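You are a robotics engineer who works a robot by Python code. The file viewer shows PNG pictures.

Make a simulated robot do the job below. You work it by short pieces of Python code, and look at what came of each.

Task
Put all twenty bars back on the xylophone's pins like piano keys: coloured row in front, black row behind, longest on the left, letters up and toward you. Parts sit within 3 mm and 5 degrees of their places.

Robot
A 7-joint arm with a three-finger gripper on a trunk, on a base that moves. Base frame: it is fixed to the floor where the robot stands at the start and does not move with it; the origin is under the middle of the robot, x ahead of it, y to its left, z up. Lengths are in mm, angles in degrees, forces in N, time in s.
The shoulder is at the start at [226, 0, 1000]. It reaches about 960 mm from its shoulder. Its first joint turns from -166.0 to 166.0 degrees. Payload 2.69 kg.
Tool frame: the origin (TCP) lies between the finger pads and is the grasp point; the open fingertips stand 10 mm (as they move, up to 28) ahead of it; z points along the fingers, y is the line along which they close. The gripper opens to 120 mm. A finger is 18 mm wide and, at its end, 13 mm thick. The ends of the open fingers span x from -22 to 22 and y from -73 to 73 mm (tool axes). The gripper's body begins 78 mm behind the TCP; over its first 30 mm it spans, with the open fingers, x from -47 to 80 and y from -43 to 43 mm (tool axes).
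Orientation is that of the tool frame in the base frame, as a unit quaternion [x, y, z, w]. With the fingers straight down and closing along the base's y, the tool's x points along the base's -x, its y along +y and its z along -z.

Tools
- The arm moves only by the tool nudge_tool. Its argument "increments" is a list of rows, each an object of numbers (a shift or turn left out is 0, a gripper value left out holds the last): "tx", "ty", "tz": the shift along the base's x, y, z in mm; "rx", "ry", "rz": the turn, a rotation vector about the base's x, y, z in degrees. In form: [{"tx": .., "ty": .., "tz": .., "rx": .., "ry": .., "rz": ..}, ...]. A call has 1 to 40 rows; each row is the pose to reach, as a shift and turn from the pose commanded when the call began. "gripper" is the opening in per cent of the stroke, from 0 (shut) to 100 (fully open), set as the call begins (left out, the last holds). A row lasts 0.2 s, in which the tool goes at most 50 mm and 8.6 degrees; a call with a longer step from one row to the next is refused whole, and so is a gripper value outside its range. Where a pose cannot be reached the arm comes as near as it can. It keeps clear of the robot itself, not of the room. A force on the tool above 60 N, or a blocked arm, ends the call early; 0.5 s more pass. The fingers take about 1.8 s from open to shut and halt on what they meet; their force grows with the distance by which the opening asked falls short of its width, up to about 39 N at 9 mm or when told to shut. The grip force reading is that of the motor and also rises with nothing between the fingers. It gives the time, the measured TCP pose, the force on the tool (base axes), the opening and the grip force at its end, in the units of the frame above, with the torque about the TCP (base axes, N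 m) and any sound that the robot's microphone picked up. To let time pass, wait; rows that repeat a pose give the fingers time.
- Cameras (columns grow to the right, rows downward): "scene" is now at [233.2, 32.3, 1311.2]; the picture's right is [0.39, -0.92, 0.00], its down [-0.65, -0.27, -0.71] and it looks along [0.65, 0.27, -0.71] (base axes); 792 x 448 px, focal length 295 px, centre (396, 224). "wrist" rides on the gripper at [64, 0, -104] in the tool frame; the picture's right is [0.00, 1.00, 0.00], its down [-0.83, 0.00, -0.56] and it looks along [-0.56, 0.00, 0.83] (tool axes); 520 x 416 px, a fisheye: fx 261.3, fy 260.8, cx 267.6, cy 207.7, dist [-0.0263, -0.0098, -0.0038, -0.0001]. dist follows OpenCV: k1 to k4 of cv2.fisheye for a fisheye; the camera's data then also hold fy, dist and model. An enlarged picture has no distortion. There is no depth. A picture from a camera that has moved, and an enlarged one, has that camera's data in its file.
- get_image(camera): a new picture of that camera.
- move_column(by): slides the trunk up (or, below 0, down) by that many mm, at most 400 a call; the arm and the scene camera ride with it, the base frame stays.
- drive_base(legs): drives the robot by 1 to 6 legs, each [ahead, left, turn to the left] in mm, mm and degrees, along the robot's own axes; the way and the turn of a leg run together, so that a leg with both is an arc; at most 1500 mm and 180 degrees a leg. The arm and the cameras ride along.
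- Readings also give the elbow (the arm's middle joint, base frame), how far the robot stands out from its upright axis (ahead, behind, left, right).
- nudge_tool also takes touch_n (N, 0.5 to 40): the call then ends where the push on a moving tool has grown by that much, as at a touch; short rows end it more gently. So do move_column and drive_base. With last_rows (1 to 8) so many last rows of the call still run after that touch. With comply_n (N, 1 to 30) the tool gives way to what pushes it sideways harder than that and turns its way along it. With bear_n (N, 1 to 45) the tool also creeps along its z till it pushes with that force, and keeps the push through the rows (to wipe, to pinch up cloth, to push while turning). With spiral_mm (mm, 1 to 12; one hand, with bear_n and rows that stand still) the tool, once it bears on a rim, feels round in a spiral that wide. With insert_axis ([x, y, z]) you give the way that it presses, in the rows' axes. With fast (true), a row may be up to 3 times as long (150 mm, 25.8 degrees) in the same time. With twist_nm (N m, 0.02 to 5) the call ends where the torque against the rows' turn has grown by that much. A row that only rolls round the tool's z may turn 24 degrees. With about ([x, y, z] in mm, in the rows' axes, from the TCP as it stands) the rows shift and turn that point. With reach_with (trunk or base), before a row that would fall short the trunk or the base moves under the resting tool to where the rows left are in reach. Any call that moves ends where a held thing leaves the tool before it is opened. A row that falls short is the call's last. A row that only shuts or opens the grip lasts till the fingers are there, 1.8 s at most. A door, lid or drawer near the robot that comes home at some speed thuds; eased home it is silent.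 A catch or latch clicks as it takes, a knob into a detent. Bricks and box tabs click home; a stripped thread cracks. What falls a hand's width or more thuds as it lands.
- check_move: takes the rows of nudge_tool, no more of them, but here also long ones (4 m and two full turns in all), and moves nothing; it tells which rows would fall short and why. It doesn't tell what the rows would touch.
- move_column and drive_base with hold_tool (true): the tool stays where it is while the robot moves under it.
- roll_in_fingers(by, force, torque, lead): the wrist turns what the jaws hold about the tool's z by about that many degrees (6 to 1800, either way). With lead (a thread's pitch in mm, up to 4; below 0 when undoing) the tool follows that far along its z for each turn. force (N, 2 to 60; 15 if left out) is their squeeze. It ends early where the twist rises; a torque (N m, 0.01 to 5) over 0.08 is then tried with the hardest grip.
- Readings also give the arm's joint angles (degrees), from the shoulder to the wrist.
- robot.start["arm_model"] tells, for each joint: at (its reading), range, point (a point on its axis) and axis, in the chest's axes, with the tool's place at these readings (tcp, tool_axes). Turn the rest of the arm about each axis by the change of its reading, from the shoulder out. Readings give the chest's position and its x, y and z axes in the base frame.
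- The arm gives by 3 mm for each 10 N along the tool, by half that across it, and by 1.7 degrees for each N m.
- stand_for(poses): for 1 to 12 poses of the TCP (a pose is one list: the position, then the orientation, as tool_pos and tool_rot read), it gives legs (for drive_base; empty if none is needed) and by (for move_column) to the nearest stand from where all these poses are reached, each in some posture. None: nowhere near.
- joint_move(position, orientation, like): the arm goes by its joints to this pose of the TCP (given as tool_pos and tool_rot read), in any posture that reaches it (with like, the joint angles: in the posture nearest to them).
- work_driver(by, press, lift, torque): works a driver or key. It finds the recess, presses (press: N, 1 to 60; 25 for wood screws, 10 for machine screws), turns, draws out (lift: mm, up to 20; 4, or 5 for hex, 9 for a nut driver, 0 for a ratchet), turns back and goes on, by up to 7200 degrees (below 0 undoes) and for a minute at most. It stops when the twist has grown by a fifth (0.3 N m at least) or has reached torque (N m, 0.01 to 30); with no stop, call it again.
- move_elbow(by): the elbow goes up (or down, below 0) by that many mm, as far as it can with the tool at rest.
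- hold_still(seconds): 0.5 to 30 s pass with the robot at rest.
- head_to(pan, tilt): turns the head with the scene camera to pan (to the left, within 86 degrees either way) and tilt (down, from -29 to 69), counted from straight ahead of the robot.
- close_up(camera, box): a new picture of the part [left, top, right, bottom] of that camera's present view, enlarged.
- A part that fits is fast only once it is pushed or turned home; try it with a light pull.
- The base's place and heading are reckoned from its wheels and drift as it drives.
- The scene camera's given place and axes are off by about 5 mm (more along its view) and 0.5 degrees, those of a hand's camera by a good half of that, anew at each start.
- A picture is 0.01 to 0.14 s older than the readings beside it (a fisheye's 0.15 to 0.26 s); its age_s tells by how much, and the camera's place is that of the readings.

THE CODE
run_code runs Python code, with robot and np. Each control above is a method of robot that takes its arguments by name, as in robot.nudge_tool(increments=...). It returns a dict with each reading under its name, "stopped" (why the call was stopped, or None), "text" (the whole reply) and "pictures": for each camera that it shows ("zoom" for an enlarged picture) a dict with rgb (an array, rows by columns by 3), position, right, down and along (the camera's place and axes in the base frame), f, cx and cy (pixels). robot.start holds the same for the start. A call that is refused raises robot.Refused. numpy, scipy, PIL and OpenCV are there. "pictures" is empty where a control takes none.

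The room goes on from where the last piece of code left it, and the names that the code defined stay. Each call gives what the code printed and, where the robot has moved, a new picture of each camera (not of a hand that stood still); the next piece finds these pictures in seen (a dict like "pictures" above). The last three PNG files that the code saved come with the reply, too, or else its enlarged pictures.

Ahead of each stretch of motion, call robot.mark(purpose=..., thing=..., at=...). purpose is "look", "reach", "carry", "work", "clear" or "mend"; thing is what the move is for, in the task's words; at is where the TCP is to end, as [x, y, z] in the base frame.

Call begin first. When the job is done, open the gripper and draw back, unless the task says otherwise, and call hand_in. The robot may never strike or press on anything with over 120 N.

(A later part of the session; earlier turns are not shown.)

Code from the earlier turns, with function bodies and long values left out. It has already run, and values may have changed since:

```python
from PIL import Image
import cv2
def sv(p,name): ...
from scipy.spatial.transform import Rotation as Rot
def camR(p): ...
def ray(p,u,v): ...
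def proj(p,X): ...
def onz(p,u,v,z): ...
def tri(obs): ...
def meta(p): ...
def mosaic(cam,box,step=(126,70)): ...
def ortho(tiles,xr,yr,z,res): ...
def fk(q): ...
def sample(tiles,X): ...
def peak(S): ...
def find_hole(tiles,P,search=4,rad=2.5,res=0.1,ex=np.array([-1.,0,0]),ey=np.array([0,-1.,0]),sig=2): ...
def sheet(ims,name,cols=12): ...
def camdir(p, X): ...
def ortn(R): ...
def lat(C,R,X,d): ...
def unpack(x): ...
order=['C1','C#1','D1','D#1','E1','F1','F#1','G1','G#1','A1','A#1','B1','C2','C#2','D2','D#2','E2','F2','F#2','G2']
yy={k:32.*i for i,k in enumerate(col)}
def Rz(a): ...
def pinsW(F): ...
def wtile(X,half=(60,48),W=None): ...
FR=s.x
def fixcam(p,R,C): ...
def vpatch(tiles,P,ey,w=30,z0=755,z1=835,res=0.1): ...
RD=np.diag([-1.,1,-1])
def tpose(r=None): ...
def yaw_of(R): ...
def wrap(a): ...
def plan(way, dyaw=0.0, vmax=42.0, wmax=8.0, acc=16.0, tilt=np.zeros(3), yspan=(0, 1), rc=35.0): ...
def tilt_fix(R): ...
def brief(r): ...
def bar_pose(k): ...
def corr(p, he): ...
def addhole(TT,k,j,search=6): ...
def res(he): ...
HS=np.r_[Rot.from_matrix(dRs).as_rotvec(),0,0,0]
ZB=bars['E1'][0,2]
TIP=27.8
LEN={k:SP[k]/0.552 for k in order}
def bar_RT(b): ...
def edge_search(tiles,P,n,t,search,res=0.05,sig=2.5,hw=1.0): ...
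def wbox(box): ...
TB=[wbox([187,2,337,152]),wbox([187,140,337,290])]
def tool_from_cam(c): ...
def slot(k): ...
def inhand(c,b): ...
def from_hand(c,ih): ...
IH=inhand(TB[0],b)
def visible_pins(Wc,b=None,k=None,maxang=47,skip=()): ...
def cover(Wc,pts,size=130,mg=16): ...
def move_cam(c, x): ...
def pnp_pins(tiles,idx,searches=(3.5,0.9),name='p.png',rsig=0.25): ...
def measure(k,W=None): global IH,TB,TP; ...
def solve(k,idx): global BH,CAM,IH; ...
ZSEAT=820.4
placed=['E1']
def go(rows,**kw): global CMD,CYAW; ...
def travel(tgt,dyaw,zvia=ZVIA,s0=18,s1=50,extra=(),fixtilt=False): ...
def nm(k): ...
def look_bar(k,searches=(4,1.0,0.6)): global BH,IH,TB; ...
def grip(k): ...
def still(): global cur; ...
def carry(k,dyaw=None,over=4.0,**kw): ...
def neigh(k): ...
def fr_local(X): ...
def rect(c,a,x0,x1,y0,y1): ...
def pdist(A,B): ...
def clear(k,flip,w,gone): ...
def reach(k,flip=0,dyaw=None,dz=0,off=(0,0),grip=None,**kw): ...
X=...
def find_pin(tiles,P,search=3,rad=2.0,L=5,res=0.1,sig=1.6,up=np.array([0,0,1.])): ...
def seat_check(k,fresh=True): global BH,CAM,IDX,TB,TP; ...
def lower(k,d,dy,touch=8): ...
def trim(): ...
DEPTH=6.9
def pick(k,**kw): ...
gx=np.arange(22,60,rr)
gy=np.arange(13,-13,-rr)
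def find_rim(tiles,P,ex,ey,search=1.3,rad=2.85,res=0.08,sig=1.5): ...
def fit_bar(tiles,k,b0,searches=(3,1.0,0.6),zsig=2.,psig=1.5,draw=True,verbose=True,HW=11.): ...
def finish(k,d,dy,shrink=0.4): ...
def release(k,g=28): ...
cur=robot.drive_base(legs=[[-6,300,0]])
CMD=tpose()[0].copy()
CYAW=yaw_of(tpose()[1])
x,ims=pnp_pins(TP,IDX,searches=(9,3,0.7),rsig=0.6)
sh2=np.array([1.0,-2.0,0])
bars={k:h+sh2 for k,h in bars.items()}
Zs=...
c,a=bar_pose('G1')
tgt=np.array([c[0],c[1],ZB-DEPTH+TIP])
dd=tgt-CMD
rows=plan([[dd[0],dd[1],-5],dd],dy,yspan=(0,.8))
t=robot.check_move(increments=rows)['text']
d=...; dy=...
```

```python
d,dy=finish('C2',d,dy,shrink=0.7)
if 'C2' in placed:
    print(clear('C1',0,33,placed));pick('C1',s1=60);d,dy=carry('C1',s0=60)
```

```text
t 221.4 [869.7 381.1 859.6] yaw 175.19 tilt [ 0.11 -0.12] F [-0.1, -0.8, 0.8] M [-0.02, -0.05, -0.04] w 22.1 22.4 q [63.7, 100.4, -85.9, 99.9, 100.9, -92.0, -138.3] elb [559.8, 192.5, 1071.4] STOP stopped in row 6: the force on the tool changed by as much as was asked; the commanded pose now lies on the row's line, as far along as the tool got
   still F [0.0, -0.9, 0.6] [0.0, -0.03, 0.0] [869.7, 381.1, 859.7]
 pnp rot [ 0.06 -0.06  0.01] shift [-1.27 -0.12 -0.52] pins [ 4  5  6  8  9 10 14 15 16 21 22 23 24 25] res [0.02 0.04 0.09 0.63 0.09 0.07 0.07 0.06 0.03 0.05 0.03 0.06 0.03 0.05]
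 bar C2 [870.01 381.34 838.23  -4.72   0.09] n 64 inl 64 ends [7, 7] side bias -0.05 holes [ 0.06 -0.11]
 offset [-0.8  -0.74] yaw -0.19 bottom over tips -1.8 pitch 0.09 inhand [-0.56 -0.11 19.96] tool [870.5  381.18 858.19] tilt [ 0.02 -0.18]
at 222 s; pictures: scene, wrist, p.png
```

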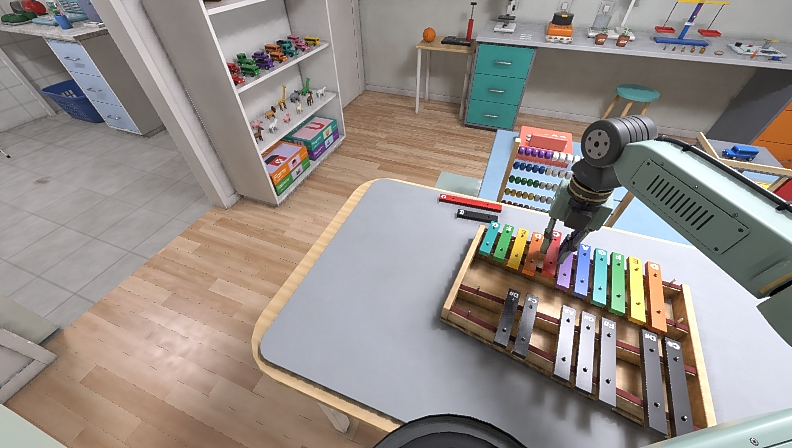

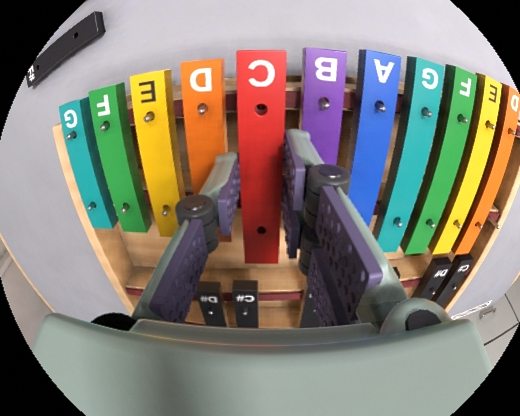

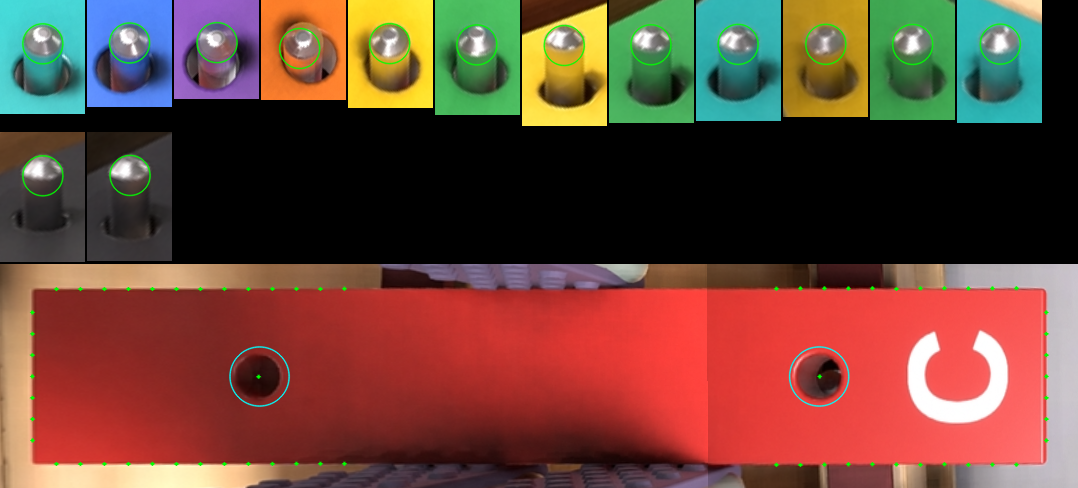

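```python
d,dy=finish('C2',d,dy,shrink=0.0)
if 'C2' in placed:
    print(clear('C1',0,33,placed));pick('C1',s1=60);d,dy=carry('C1',s0=60)
```

```text
t 223.1 [869.8 380.2 850.6] yaw 175.18 tilt [ 0.22 -0.12] F [-0.2, -0.4, 0.0] M [-0.02, 0.01, 0.0] w 22.1 23.0 q [63.9, 99.7, -86.4, 100.4, 100.2, -91.7, -138.2] elb [560.8, 191.8, 1069.7] 
   vs cmd [ 0.9  -0.16 -3.41] 0.19
t 223.9 [869.7 380.2 850.7] yaw 174.73 tilt [ 0.11 -0.12] F [0.1, -1.1, -0.1] M [0.0, 0.01, -0.03] w 33.4 0.0 q [63.9, 99.7, -86.4, 100.4, 100.2, -91.7, -137.7] elb [560.8, 191.8, 1069.7] 
 pnp rot [ 0.05 -0.07 -0.03] shift [-0.92  0.16 -1.04] pins [ 4  5  6  8  9 10 14 15 16 21 22 23 24 25] res [0.01 0.06 0.12 0.69 0.1  0.05 0.1  0.05 0.03 0.05 0.05 0.06 0.05 0.05]
 bar C2 [868.94 380.65 820.21  -5.08   0.01] n 64 inl 63 ends [7, 7] side bias -0.03 holes [ 0.34 -0.02]
SEATED C2 top 820.21 [ 0.27 -0.06] tips z 823.4
[(8.8, 'F#2'), (83.5, 'frame')]
C1 15 rows, turn -79 every row is in reach
t 227.3 [1031.3  581.1  798.7] yaw 95.59 tilt [-0.08  0.08] F [-0.1, 0.0, 0.2] M [-0.01, 0.0, 0.01] w 33.4 0.1 q [21.0, 97.4, -98.9, 57.5, 100.9, -86.7, -59.9] elb [721.9, 398.5, 1054.7] 
   vs cmd [ 0.16 -0.07 -1.04] 0.00
 bar C1 [1032.35  580.28  776.39   95.7     0.11] n 92 inl 84 ends [5, 4] side bias 0.00 holes [0.39 0.02]
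 in hand [ 0.25  0.04 22.07] yaw -0.11 grip depth 5.7 seen-map [ 1.21 -0.89 -2.45] 0.12
t 228.5 [1031.3  581.   798.8] yaw 95.59 tilt [-0.08 -0.08] F [0.3, -0.1, 0.1] M [0.02, -0.01, -0.02] w 22.0 22.7 q [21.0, 97.4, -98.9, 57.6, 100.9, -86.7, -59.8] elb [721.9, 398.5, 1054.7] 
 bar C1 [1032.38  581.03  778.55   95.87    0.01] n 92 inl 84 ends [6, 4] side bias -0.00 holes [0.27 0.03]
 in hand [-0.49 -0.11 19.99] yaw -0.27 grip depth 7.8 seen-map [ 1.24 -0.14 -0.29] 0.28
C1 19 rows, turn -101 every row is in reach
t 232.7 [849.1 158.8 862.7] yaw -5.04 tilt [-0.11  0.01] F [0.5, 0.6, 0.0] M [0.03, -0.03, 0.01] w 22.0 22.5 q [76.4, 107.1, -95.9, 81.8, 107.7, -86.8, 9.2] elb [487.8, 165.1, 1104.5] 
   vs cmd [-0.47  1.23 -2.37] 0.13
   still F [-0.2, 0.2, 0.0] [-0.01, 0.0, 0.04] [849.2, 158.9, 863.2]
 pnp rot [-0.05  0.11 -0.05] shift [0.2  1.25 0.03] pins [ 3  4  5 13 14 15] res [0.05 0.06 0.02 0.03 0.02 0.06]
 bar C1 [853.39 158.25 846.65  -4.68   2.49] n 88 inl 75 ends [7, 6] side bias 0.00 holes [-1.38 -1.37]
 offset [-3.34 -0.84] yaw -0.23 bottom over tips 6.6 pitch 2.49 inhand [-2.09 -0.34 17.02] tool [851.33 158.82 863.67] tilt [-0.13 -0.  ]
at 233 s; pictures: scene, wrist, b.png, p.png
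```

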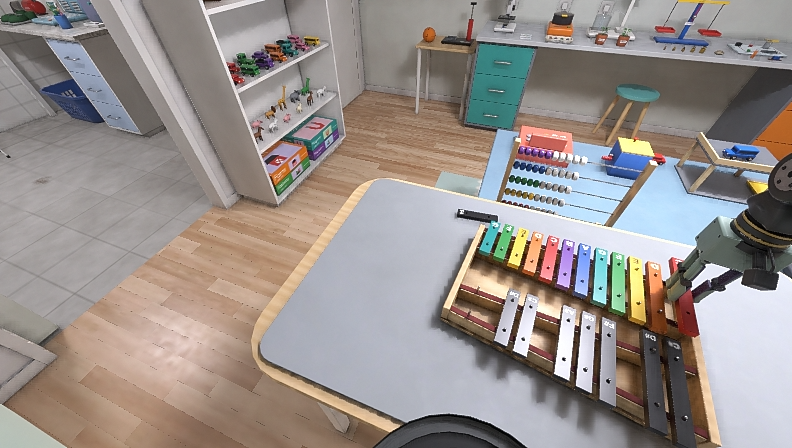

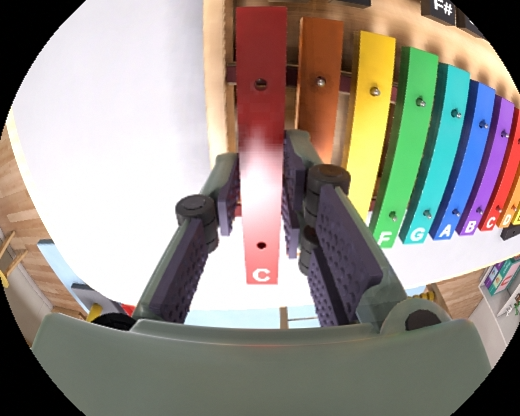

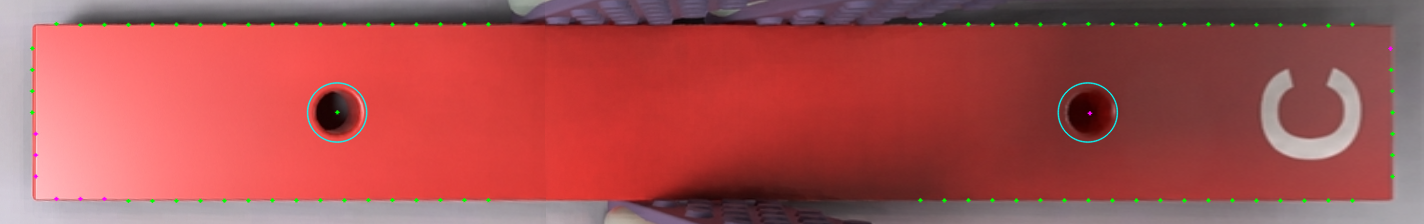

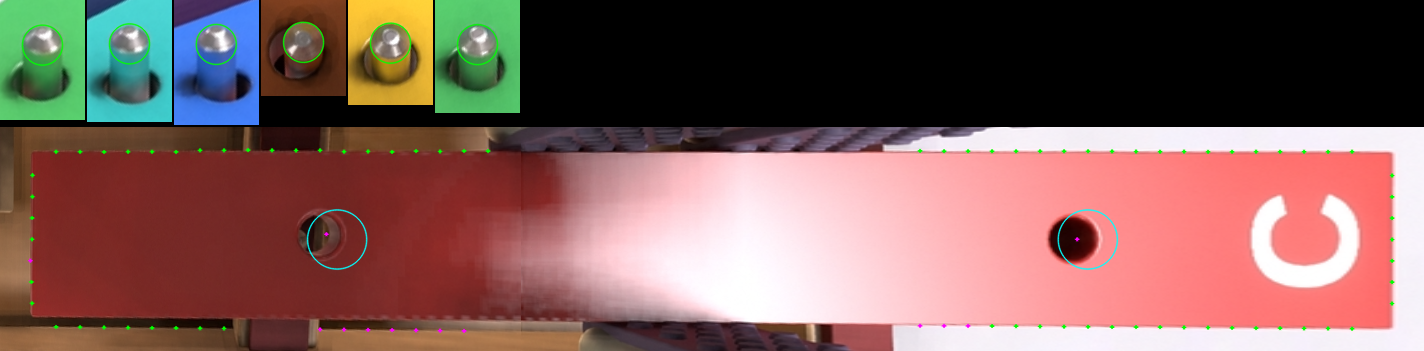

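```python
IH=(np.array([-0.49,-0.11,19.99]),RD@Rz(0.27));b0=from_hand(CAM,IH);print(b0)
x_=np.r_[Rot.from_matrix(camR(CAM).T@camR(TB[0])).as_rotvec(),CAM['position']-TB[0]['position']]
b,vis=fit_bar([move_cam(t,x_) for t in TB],'C1',b0,searches=(0.8,0.6,0.5),zsig=0.4,psig=0.3);BH=b;IH=inhand(CAM,b);Image.fromarray(vis).save('p.png')
d=slot('C1')-b[:3];dy=wrap(FR[3]-b[3]);print(d,dy,IH[0],b[2]-12-828)
```

```text
[851.81 158.62 843.68  -4.87  -0.02]
 bar C1 [852.16 158.57 843.77  -4.88  -0.09] n 91 inl 87 ends [7, 6] side bias 0.01 holes [ 0.04 -0.24]
[ -2.12  -1.15 -17.7 ] -0.025160758039874054 [-0.84 -0.13 19.89] 3.7706643528424593
at 233 s; pictures: p.png
```

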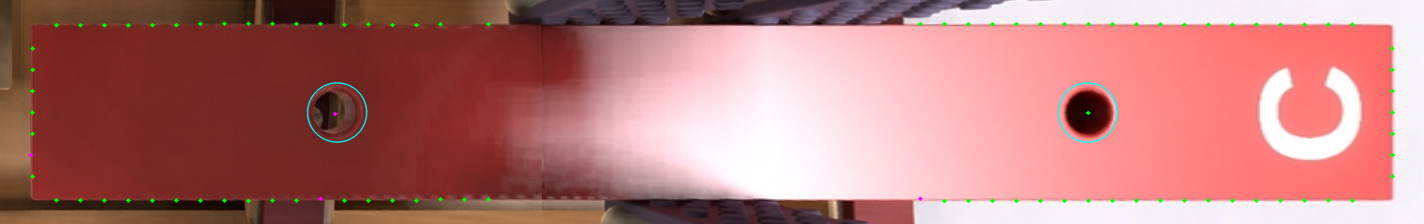

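```python
d[0]+=0.1
d,dy=finish('C1',d,dy)
if 'C1' in placed:
    print(clear('F#2',0,33,placed));pick('F#2',s1=65);d,dy=carry('F#2',s0=65)
```

```text
t 234.6 [847.  157.8 853.1] yaw -5.04 tilt [-0.23  0.01] F [-0.5, 1.8, -0.3] M [0.04, 0.0, 0.01] w 22.0 22.2 q [76.8, 106.2, -96.3, 82.4, 106.8, -86.0, 9.3] elb [484.4, 163.4, 1104.2] 
   vs cmd [-0.76  0.82 -0.19] 0.12
t 235.4 [847.4 155.2 853.4] yaw -5.04 tilt [ 0.46 -0.02] F [0.1, -0.3, 0.1] M [-0.02, -0.06, 0.02] w 33.6 0.0 q [76.9, 106.0, -96.2, 82.0, 107.1, -86.4, 8.9] elb [486.1, 163.0, 1102.6] 
 pnp rot [-0.04  0.07 -0.03] shift [ 1.08 -0.43 -1.27] pins [ 3  4  5 13 14 15] res [0.03 0.03 0.02 0.01 0.02 0.05]
 bar C1 [849.81 157.21 820.54  -5.04   0.37] n 92 inl 86 ends [7, 4] side bias 0.00 holes [-0.49  0.06]
SEATED C1 top 820.54 [0.23 0.2 ] tips z 825.0
[(34.1, 'frame')]
F#2 19 rows, turn 102 every row is in reach
t 239.7 [983.8 553.1 800.4] yaw 97.38 tilt [-0.01  0.16] F [-0.2, -0.7, -0.3] M [0.0, -0.03, -0.04] w 33.6 0.0 q [31.8, 97.5, -95.4, 74.4, 98.8, -87.1, -55.2] elb [694.7, 339.6, 1052.1] 
   vs cmd [-0.81  1.68  0.66] 0.07
 bar F#2 [985.47 550.9  778.02  97.34   0.49] n 48 inl 37 ends [7, 2] side bias 0.00 holes [ 0.25 -0.01]
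 in hand [-0.26 -0.15 21.86] yaw -0.00 grip depth 5.9 seen-map [ 0.87 -0.52 -0.82] 0.02
t 240.7 [983.8 553.1 800.5] yaw 97.38 tilt [-0.01  0.16] F [0.0, -0.6, 0.1] M [0.01, 0.05, 0.04] w 21.9 23.0 q [31.8, 97.5, -95.3, 74.4, 98.8, -87.1, -55.2] elb [694.7, 339.6, 1052.1] 
 bar F#2 [985.4  550.44 777.68  97.52   0.48] n 48 inl 41 ends [7, 2] side bias 0.00 holes [ 0.24 -0.01]
 in hand [ 0.22 -0.02 22.22] yaw -0.19 grip depth 5.6 seen-map [ 0.79 -0.99 -1.16] 0.21
F#2 18 rows, turn -102 every row is in reach
t 244.7 [703.7 505.9 866.8] yaw -5.16 tilt [0.46 0.09] F [0.4, -0.6, -0.1] M [0.05, 0.0, 0.01] w 21.9 21.7 q [68.9, 106.8, -78.9, 134.1, 109.8, -85.8, 71.5] elb [527.5, 186.3, 1113.2] 
   vs cmd [ 0.03 -1.35 -0.5 ] -0.06
   still F [-0.1, -0.5, -0.4] [-0.03, 0.02, 0.02] [703.7, 505.8, 867.2]
 pnp rot [-0.09  0.04 -0.02] shift [ 0.04 -0.57  0.44] pins [16 17 18 21 22 23 28 29 37 38] res [0.02 0.01 0.02 0.02 0.02 0.05 0.01 0.13 0.12 0.46]
 bar F#2 [704.15 504.3  844.74  -5.03   0.17] n 50 inl 47 ends [4, 7] side bias -0.01 holes [0.1  0.01]
 offset [-0.71  2.95] yaw 0.12 bottom over tips 4.7 pitch 0.17 inhand [ 0.13 -0.09 22.2 ] tool [704.32 504.27 866.94] tilt [0.28 0.07]
at 245 s; pictures: scene, wrist, b.png, p.png
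```

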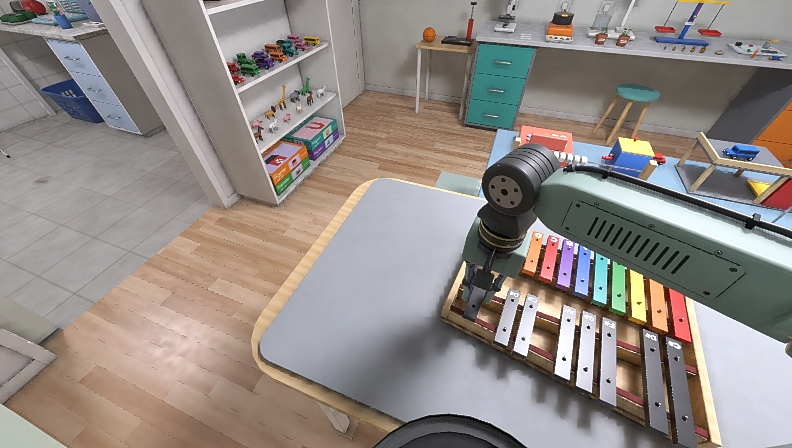

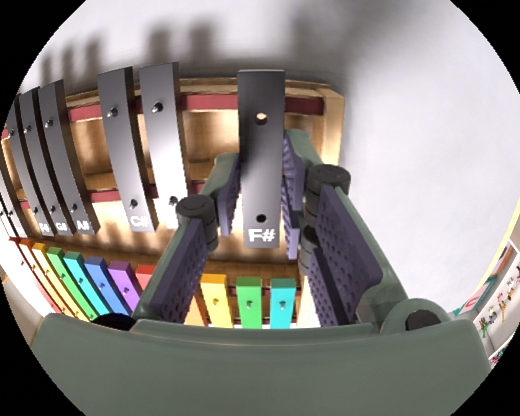

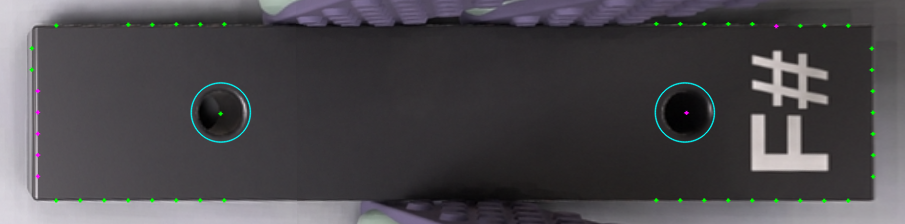

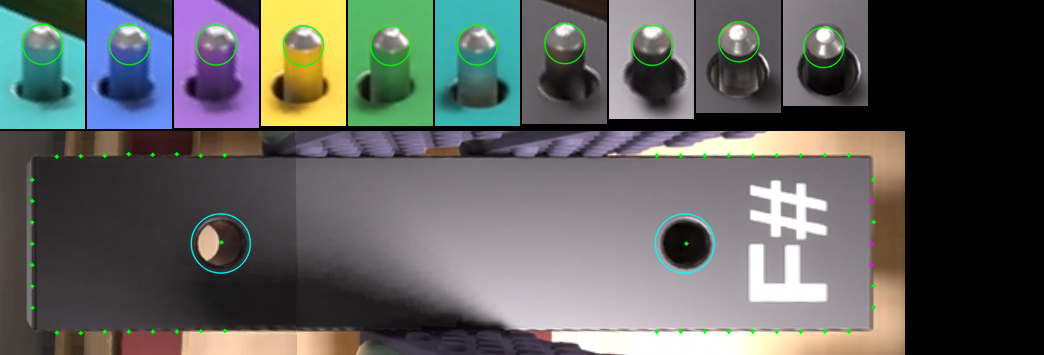

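```python
d,dy=finish('F#2',d,dy,shrink=0.7);print(len(placed))
```

```text
t 247.1 [703.3 508.2 844.7] yaw -5.04 tilt [ 0.23 -0.01] F [0.1, -0.5, -0.4] M [0.0, 0.0, 0.0] w 21.9 22.7 q [67.8, 105.4, -82.3, 135.2, 106.4, -84.2, 72.8] elb [537.1, 187.1, 1105.3] 
   vs cmd [ 0.17 -0.91  0.69] -0.05
t 247.9 [702.9 507.6 843.5] yaw -5.04 tilt [ 0.23 -0.01] F [0.3, -0.6, -0.2] M [0.01, -0.02, 0.02] w 33.4 0.0 q [67.8, 105.3, -82.4, 135.3, 106.2, -84.1, 72.9] elb [537.1, 187.1, 1105.3] 
 pnp rot [0.02 0.03 0.07] shift [ 0.13 -0.2   0.35] pins [29 30 37 38] res [0.05 0.12 0.12 0.19]
 bar F#2 [703.6  507.7  820.2   -4.85  -0.14] n 50 inl 50 ends [7, 7] side bias -0.00 holes [-0.  0.]
SEATED F#2 top 820.20 [-0.16 -0.46] tips z 815.6
20
at 248 s; pictures: scene, wrist, p.png
```

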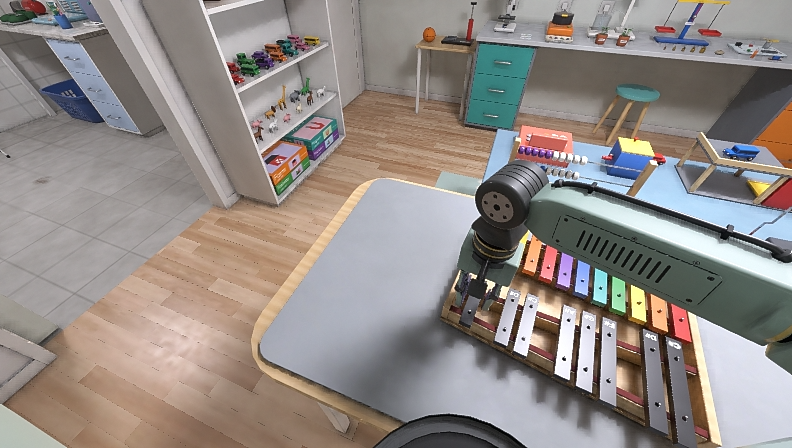

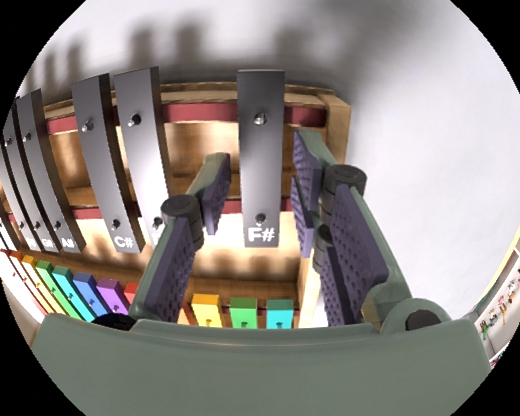

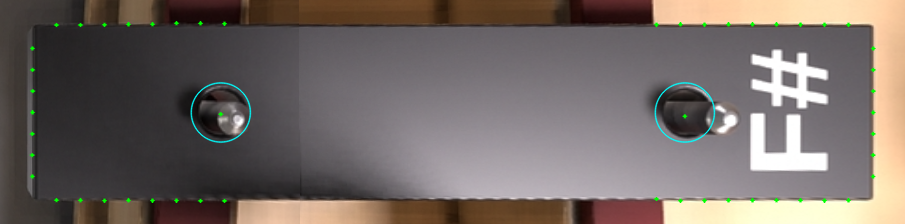

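```python
tgt=np.array([560,130,985.]);robot.mark(purpose='clear',thing='xylophone',at=tgt.tolist())
go(plan([[0,0,55]]))
rows=plan([[-25,-60,70],tgt-CMD]);t=robot.check_move(increments=rows)['text'];print(t);assert t.startswith('every')
go(rows,gripper=100)
TF=[corr(t,HS) for t in mosaic('scene',[430,210,730,440],step=(112,62))]
idx=list(range(40));x,ims=pnp_pins(TF,idx,searches=(3.5,0.8));TFc=[move_cam(t,x) for t in TF]
Rf=Rz(FR[3]);gx=np.arange(-275,100,0.35);gy=np.arange(-50,400,0.35)
X=np.array([FR[0],FR[1],ZSEAT-0.2])+gx[:,None,None]*Rf[:,0]+gy[None,:,None]*Rf[:,1]
out=np.zeros(X.shape,np.uint8);best=np.zeros(X.shape[:2])-1
for p in TFc:
    uv=(proj(p,X)-.5).astype(np.float32);H,W=p['rgb'].shape[:2];m=np.minimum(np.minimum(uv[...,0],W-1-uv[...,0]),np.minimum(uv[...,1],H-1-uv[...,1]))
    s=(m>best)&(m>=0);out[s]=cv2.remap(p['rgb'],uv[...,0],uv[...,1],cv2.INTER_LINEAR)[s];best[s]=m[s]
for k in order:
    x0=-176 if '#' in k else 0;f=lambda x,y:(int((y+50)/.35),int((x+275)/.35))
    cv2.rectangle(out,f(x0-LEN[k]/2,yy[k]-11),f(x0+LEN[k]/2,yy[k]+11),(255,0,255),1)
Image.fromarray(out).save('final.png')
```

```text
t 249.1 [704.6 507.7 900.2] yaw -5.04 tilt [ 0.23 -0.01] F [0.3, -0.1, 0.0] M [-0.01, 0.03, -0.01] w 33.4 0.1 q [68.7, 108.1, -74.4, 132.4, 113.7, -88.6, 71.1] elb [529.3, 190.5, 1128.3] 
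   vs cmd [ 1.42 -1.14  0.99] -0.04
every row is in reach
t 252.2 [557.4 130.7 983.5] yaw -4.93 tilt [ 0.45 -0.13] F [0.2, 0.2, -0.2] M [0.02, -0.01, 0.01] w 120.0 0.0 q [119.1, 98.3, -62.6, 112.0, 109.6, -111.5, 4.0] elb [228.9, 170.7, 1073.9] 
   vs cmd [-2.6  0.7 -1.5] 0.09
Traceback (most recent call last):
  File "code68", line 6, in <module>
    TF=[corr(t,HS) for t in mosaic('scene',[430,210,730,440],step=(112,62))]
                            ~~~~~~^^^^^^^^^^^^^^^^^^^^^^^^^^^^^^^^^^^^^^^^^
  File "code3", line 9, in mosaic
    r=robot.close_up(camera=cam,box=[x,y,x+132,y+74.67]); tiles.append(r['pictures']['zoom']); x+=step[0]
Refused: 470.67 is not a number from 0 to 448
at 252 s; pictures: scene, wrist, 740_zoom.png, 741_zoom.png, 742_zoom.png
```

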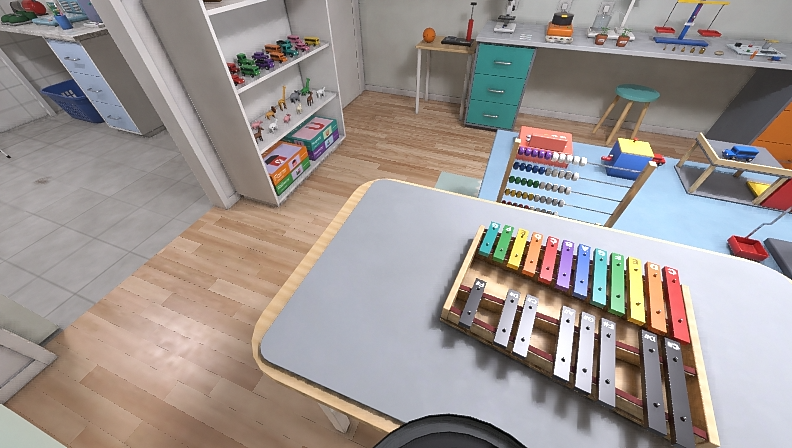

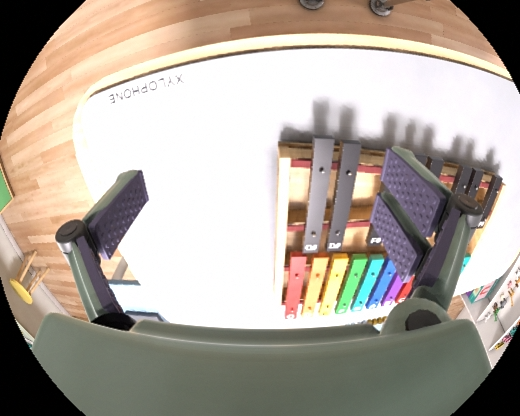

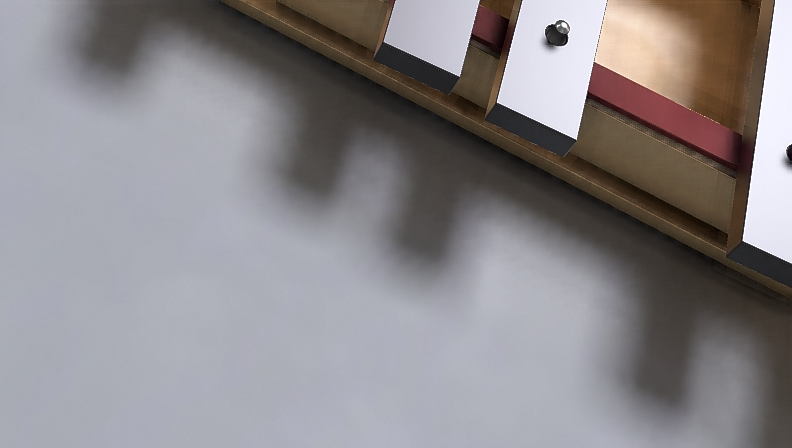

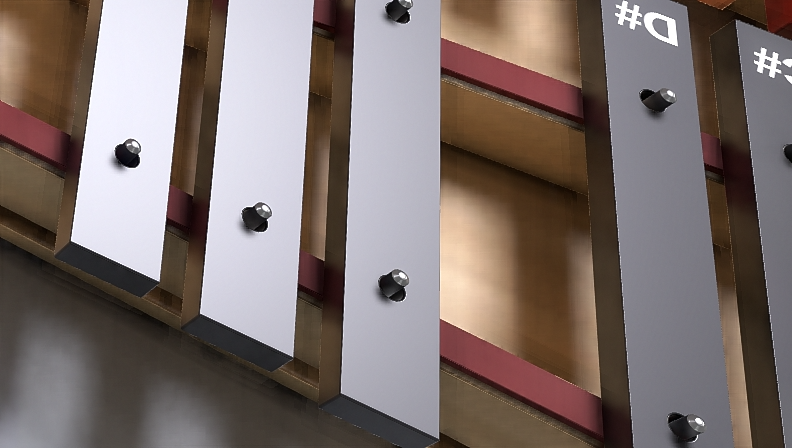

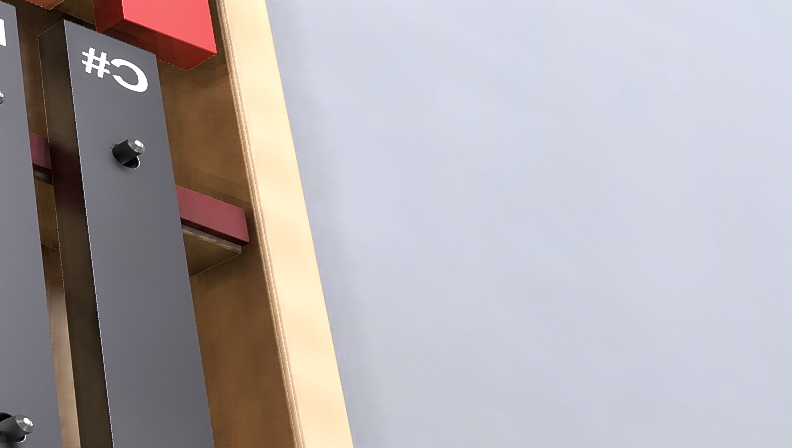

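```python
TF=[corr(t,HS) for t in mosaic('scene',[430,205,730,380],step=(105,56))]
idx=list(range(40));x,ims=pnp_pins(TF,idx,searches=(3.5,0.8));TFc=[move_cam(t,x) for t in TF]
Rf=Rz(FR[3]);gx=np.arange(-275,100,0.35);gy=np.arange(-50,400,0.35)
X=np.array([FR[0],FR[1],ZSEAT-0.2])+gx[:,None,None]*Rf[:,0]+gy[None,:,None]*Rf[:,1]
out=np.zeros(X.shape,np.uint8);best=np.zeros(X.shape[:2])-1
for p in TFc:
    uv=(proj(p,X)-.5).astype(np.float32);H,W=p['rgb'].shape[:2];m=np.minimum(np.minimum(uv[...,0],W-1-uv[...,0]),np.minimum(uv[...,1],H-1-uv[...,1]))
    s=(m>best)&(m>=0);out[s]=cv2.remap(p['rgb'],uv[...,0],uv[...,1],cv2.INTER_LINEAR)[s];best[s]=m[s]
for k in order:
    x0=-176 if '#' in k else 0;f=lambda x,y:(int((y+50)/.35),int((x+275)/.35))
    cv2.rectangle(out,f(x0-LEN[k]/2,yy[k]-11),f(x0+LEN[k]/2,yy[k]+11),(255,0,255),1)
Image.fromarray(out).save('final.png')
```

```text
pnp rot [-0.02 -0.01  0.  ] shift [-0.3   0.11 -0.02] pins [ 0  1  2  3  4  5  6  7  8  9 10 11 12 13 14 15 16 17 18 19 20 21 22 23 24 25 26 27 28 29 30 31 32 33 34 35 36 37 38 39] res [0.03 0.01 0.01 0.   0.   0.01 0.   0.   0.01 0.05 0.01 0.01 0.01 0.02 0.01 0.01 0.   0.01 0.01 0.   0.02 0.   0.03 0.02 0.03 0.04 0.02 0.02 0.02 0.02 0.03
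 0.12 0.03 0.05 0.02 0.03 0.03 0.03 0.04 0.16]
at 252 s; pictures: final.png
```

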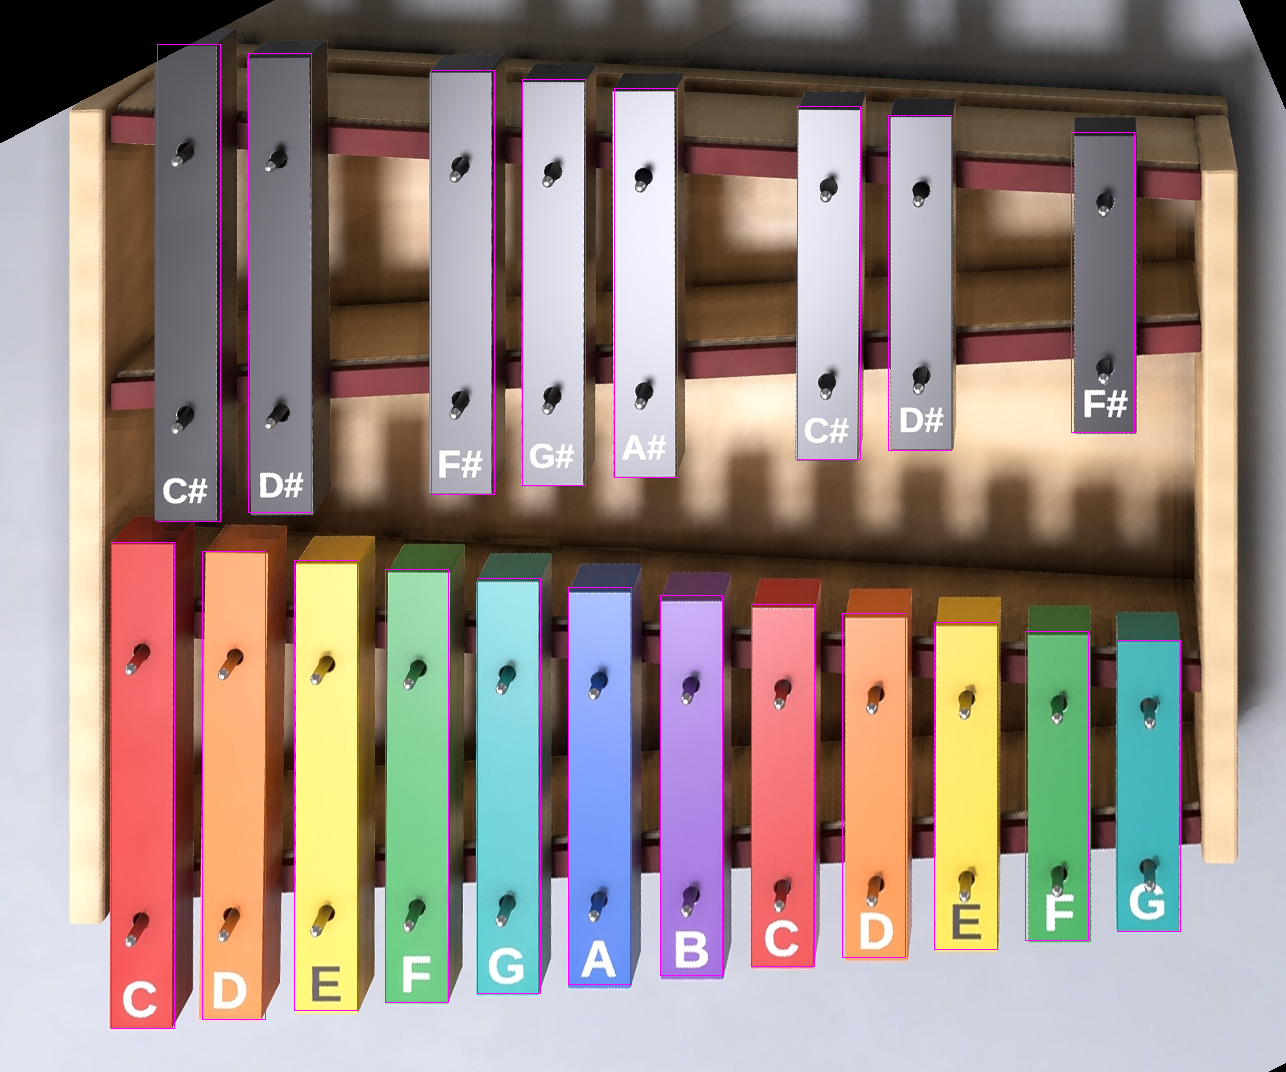

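Request:
hand_in()

```text
Handed in.
```

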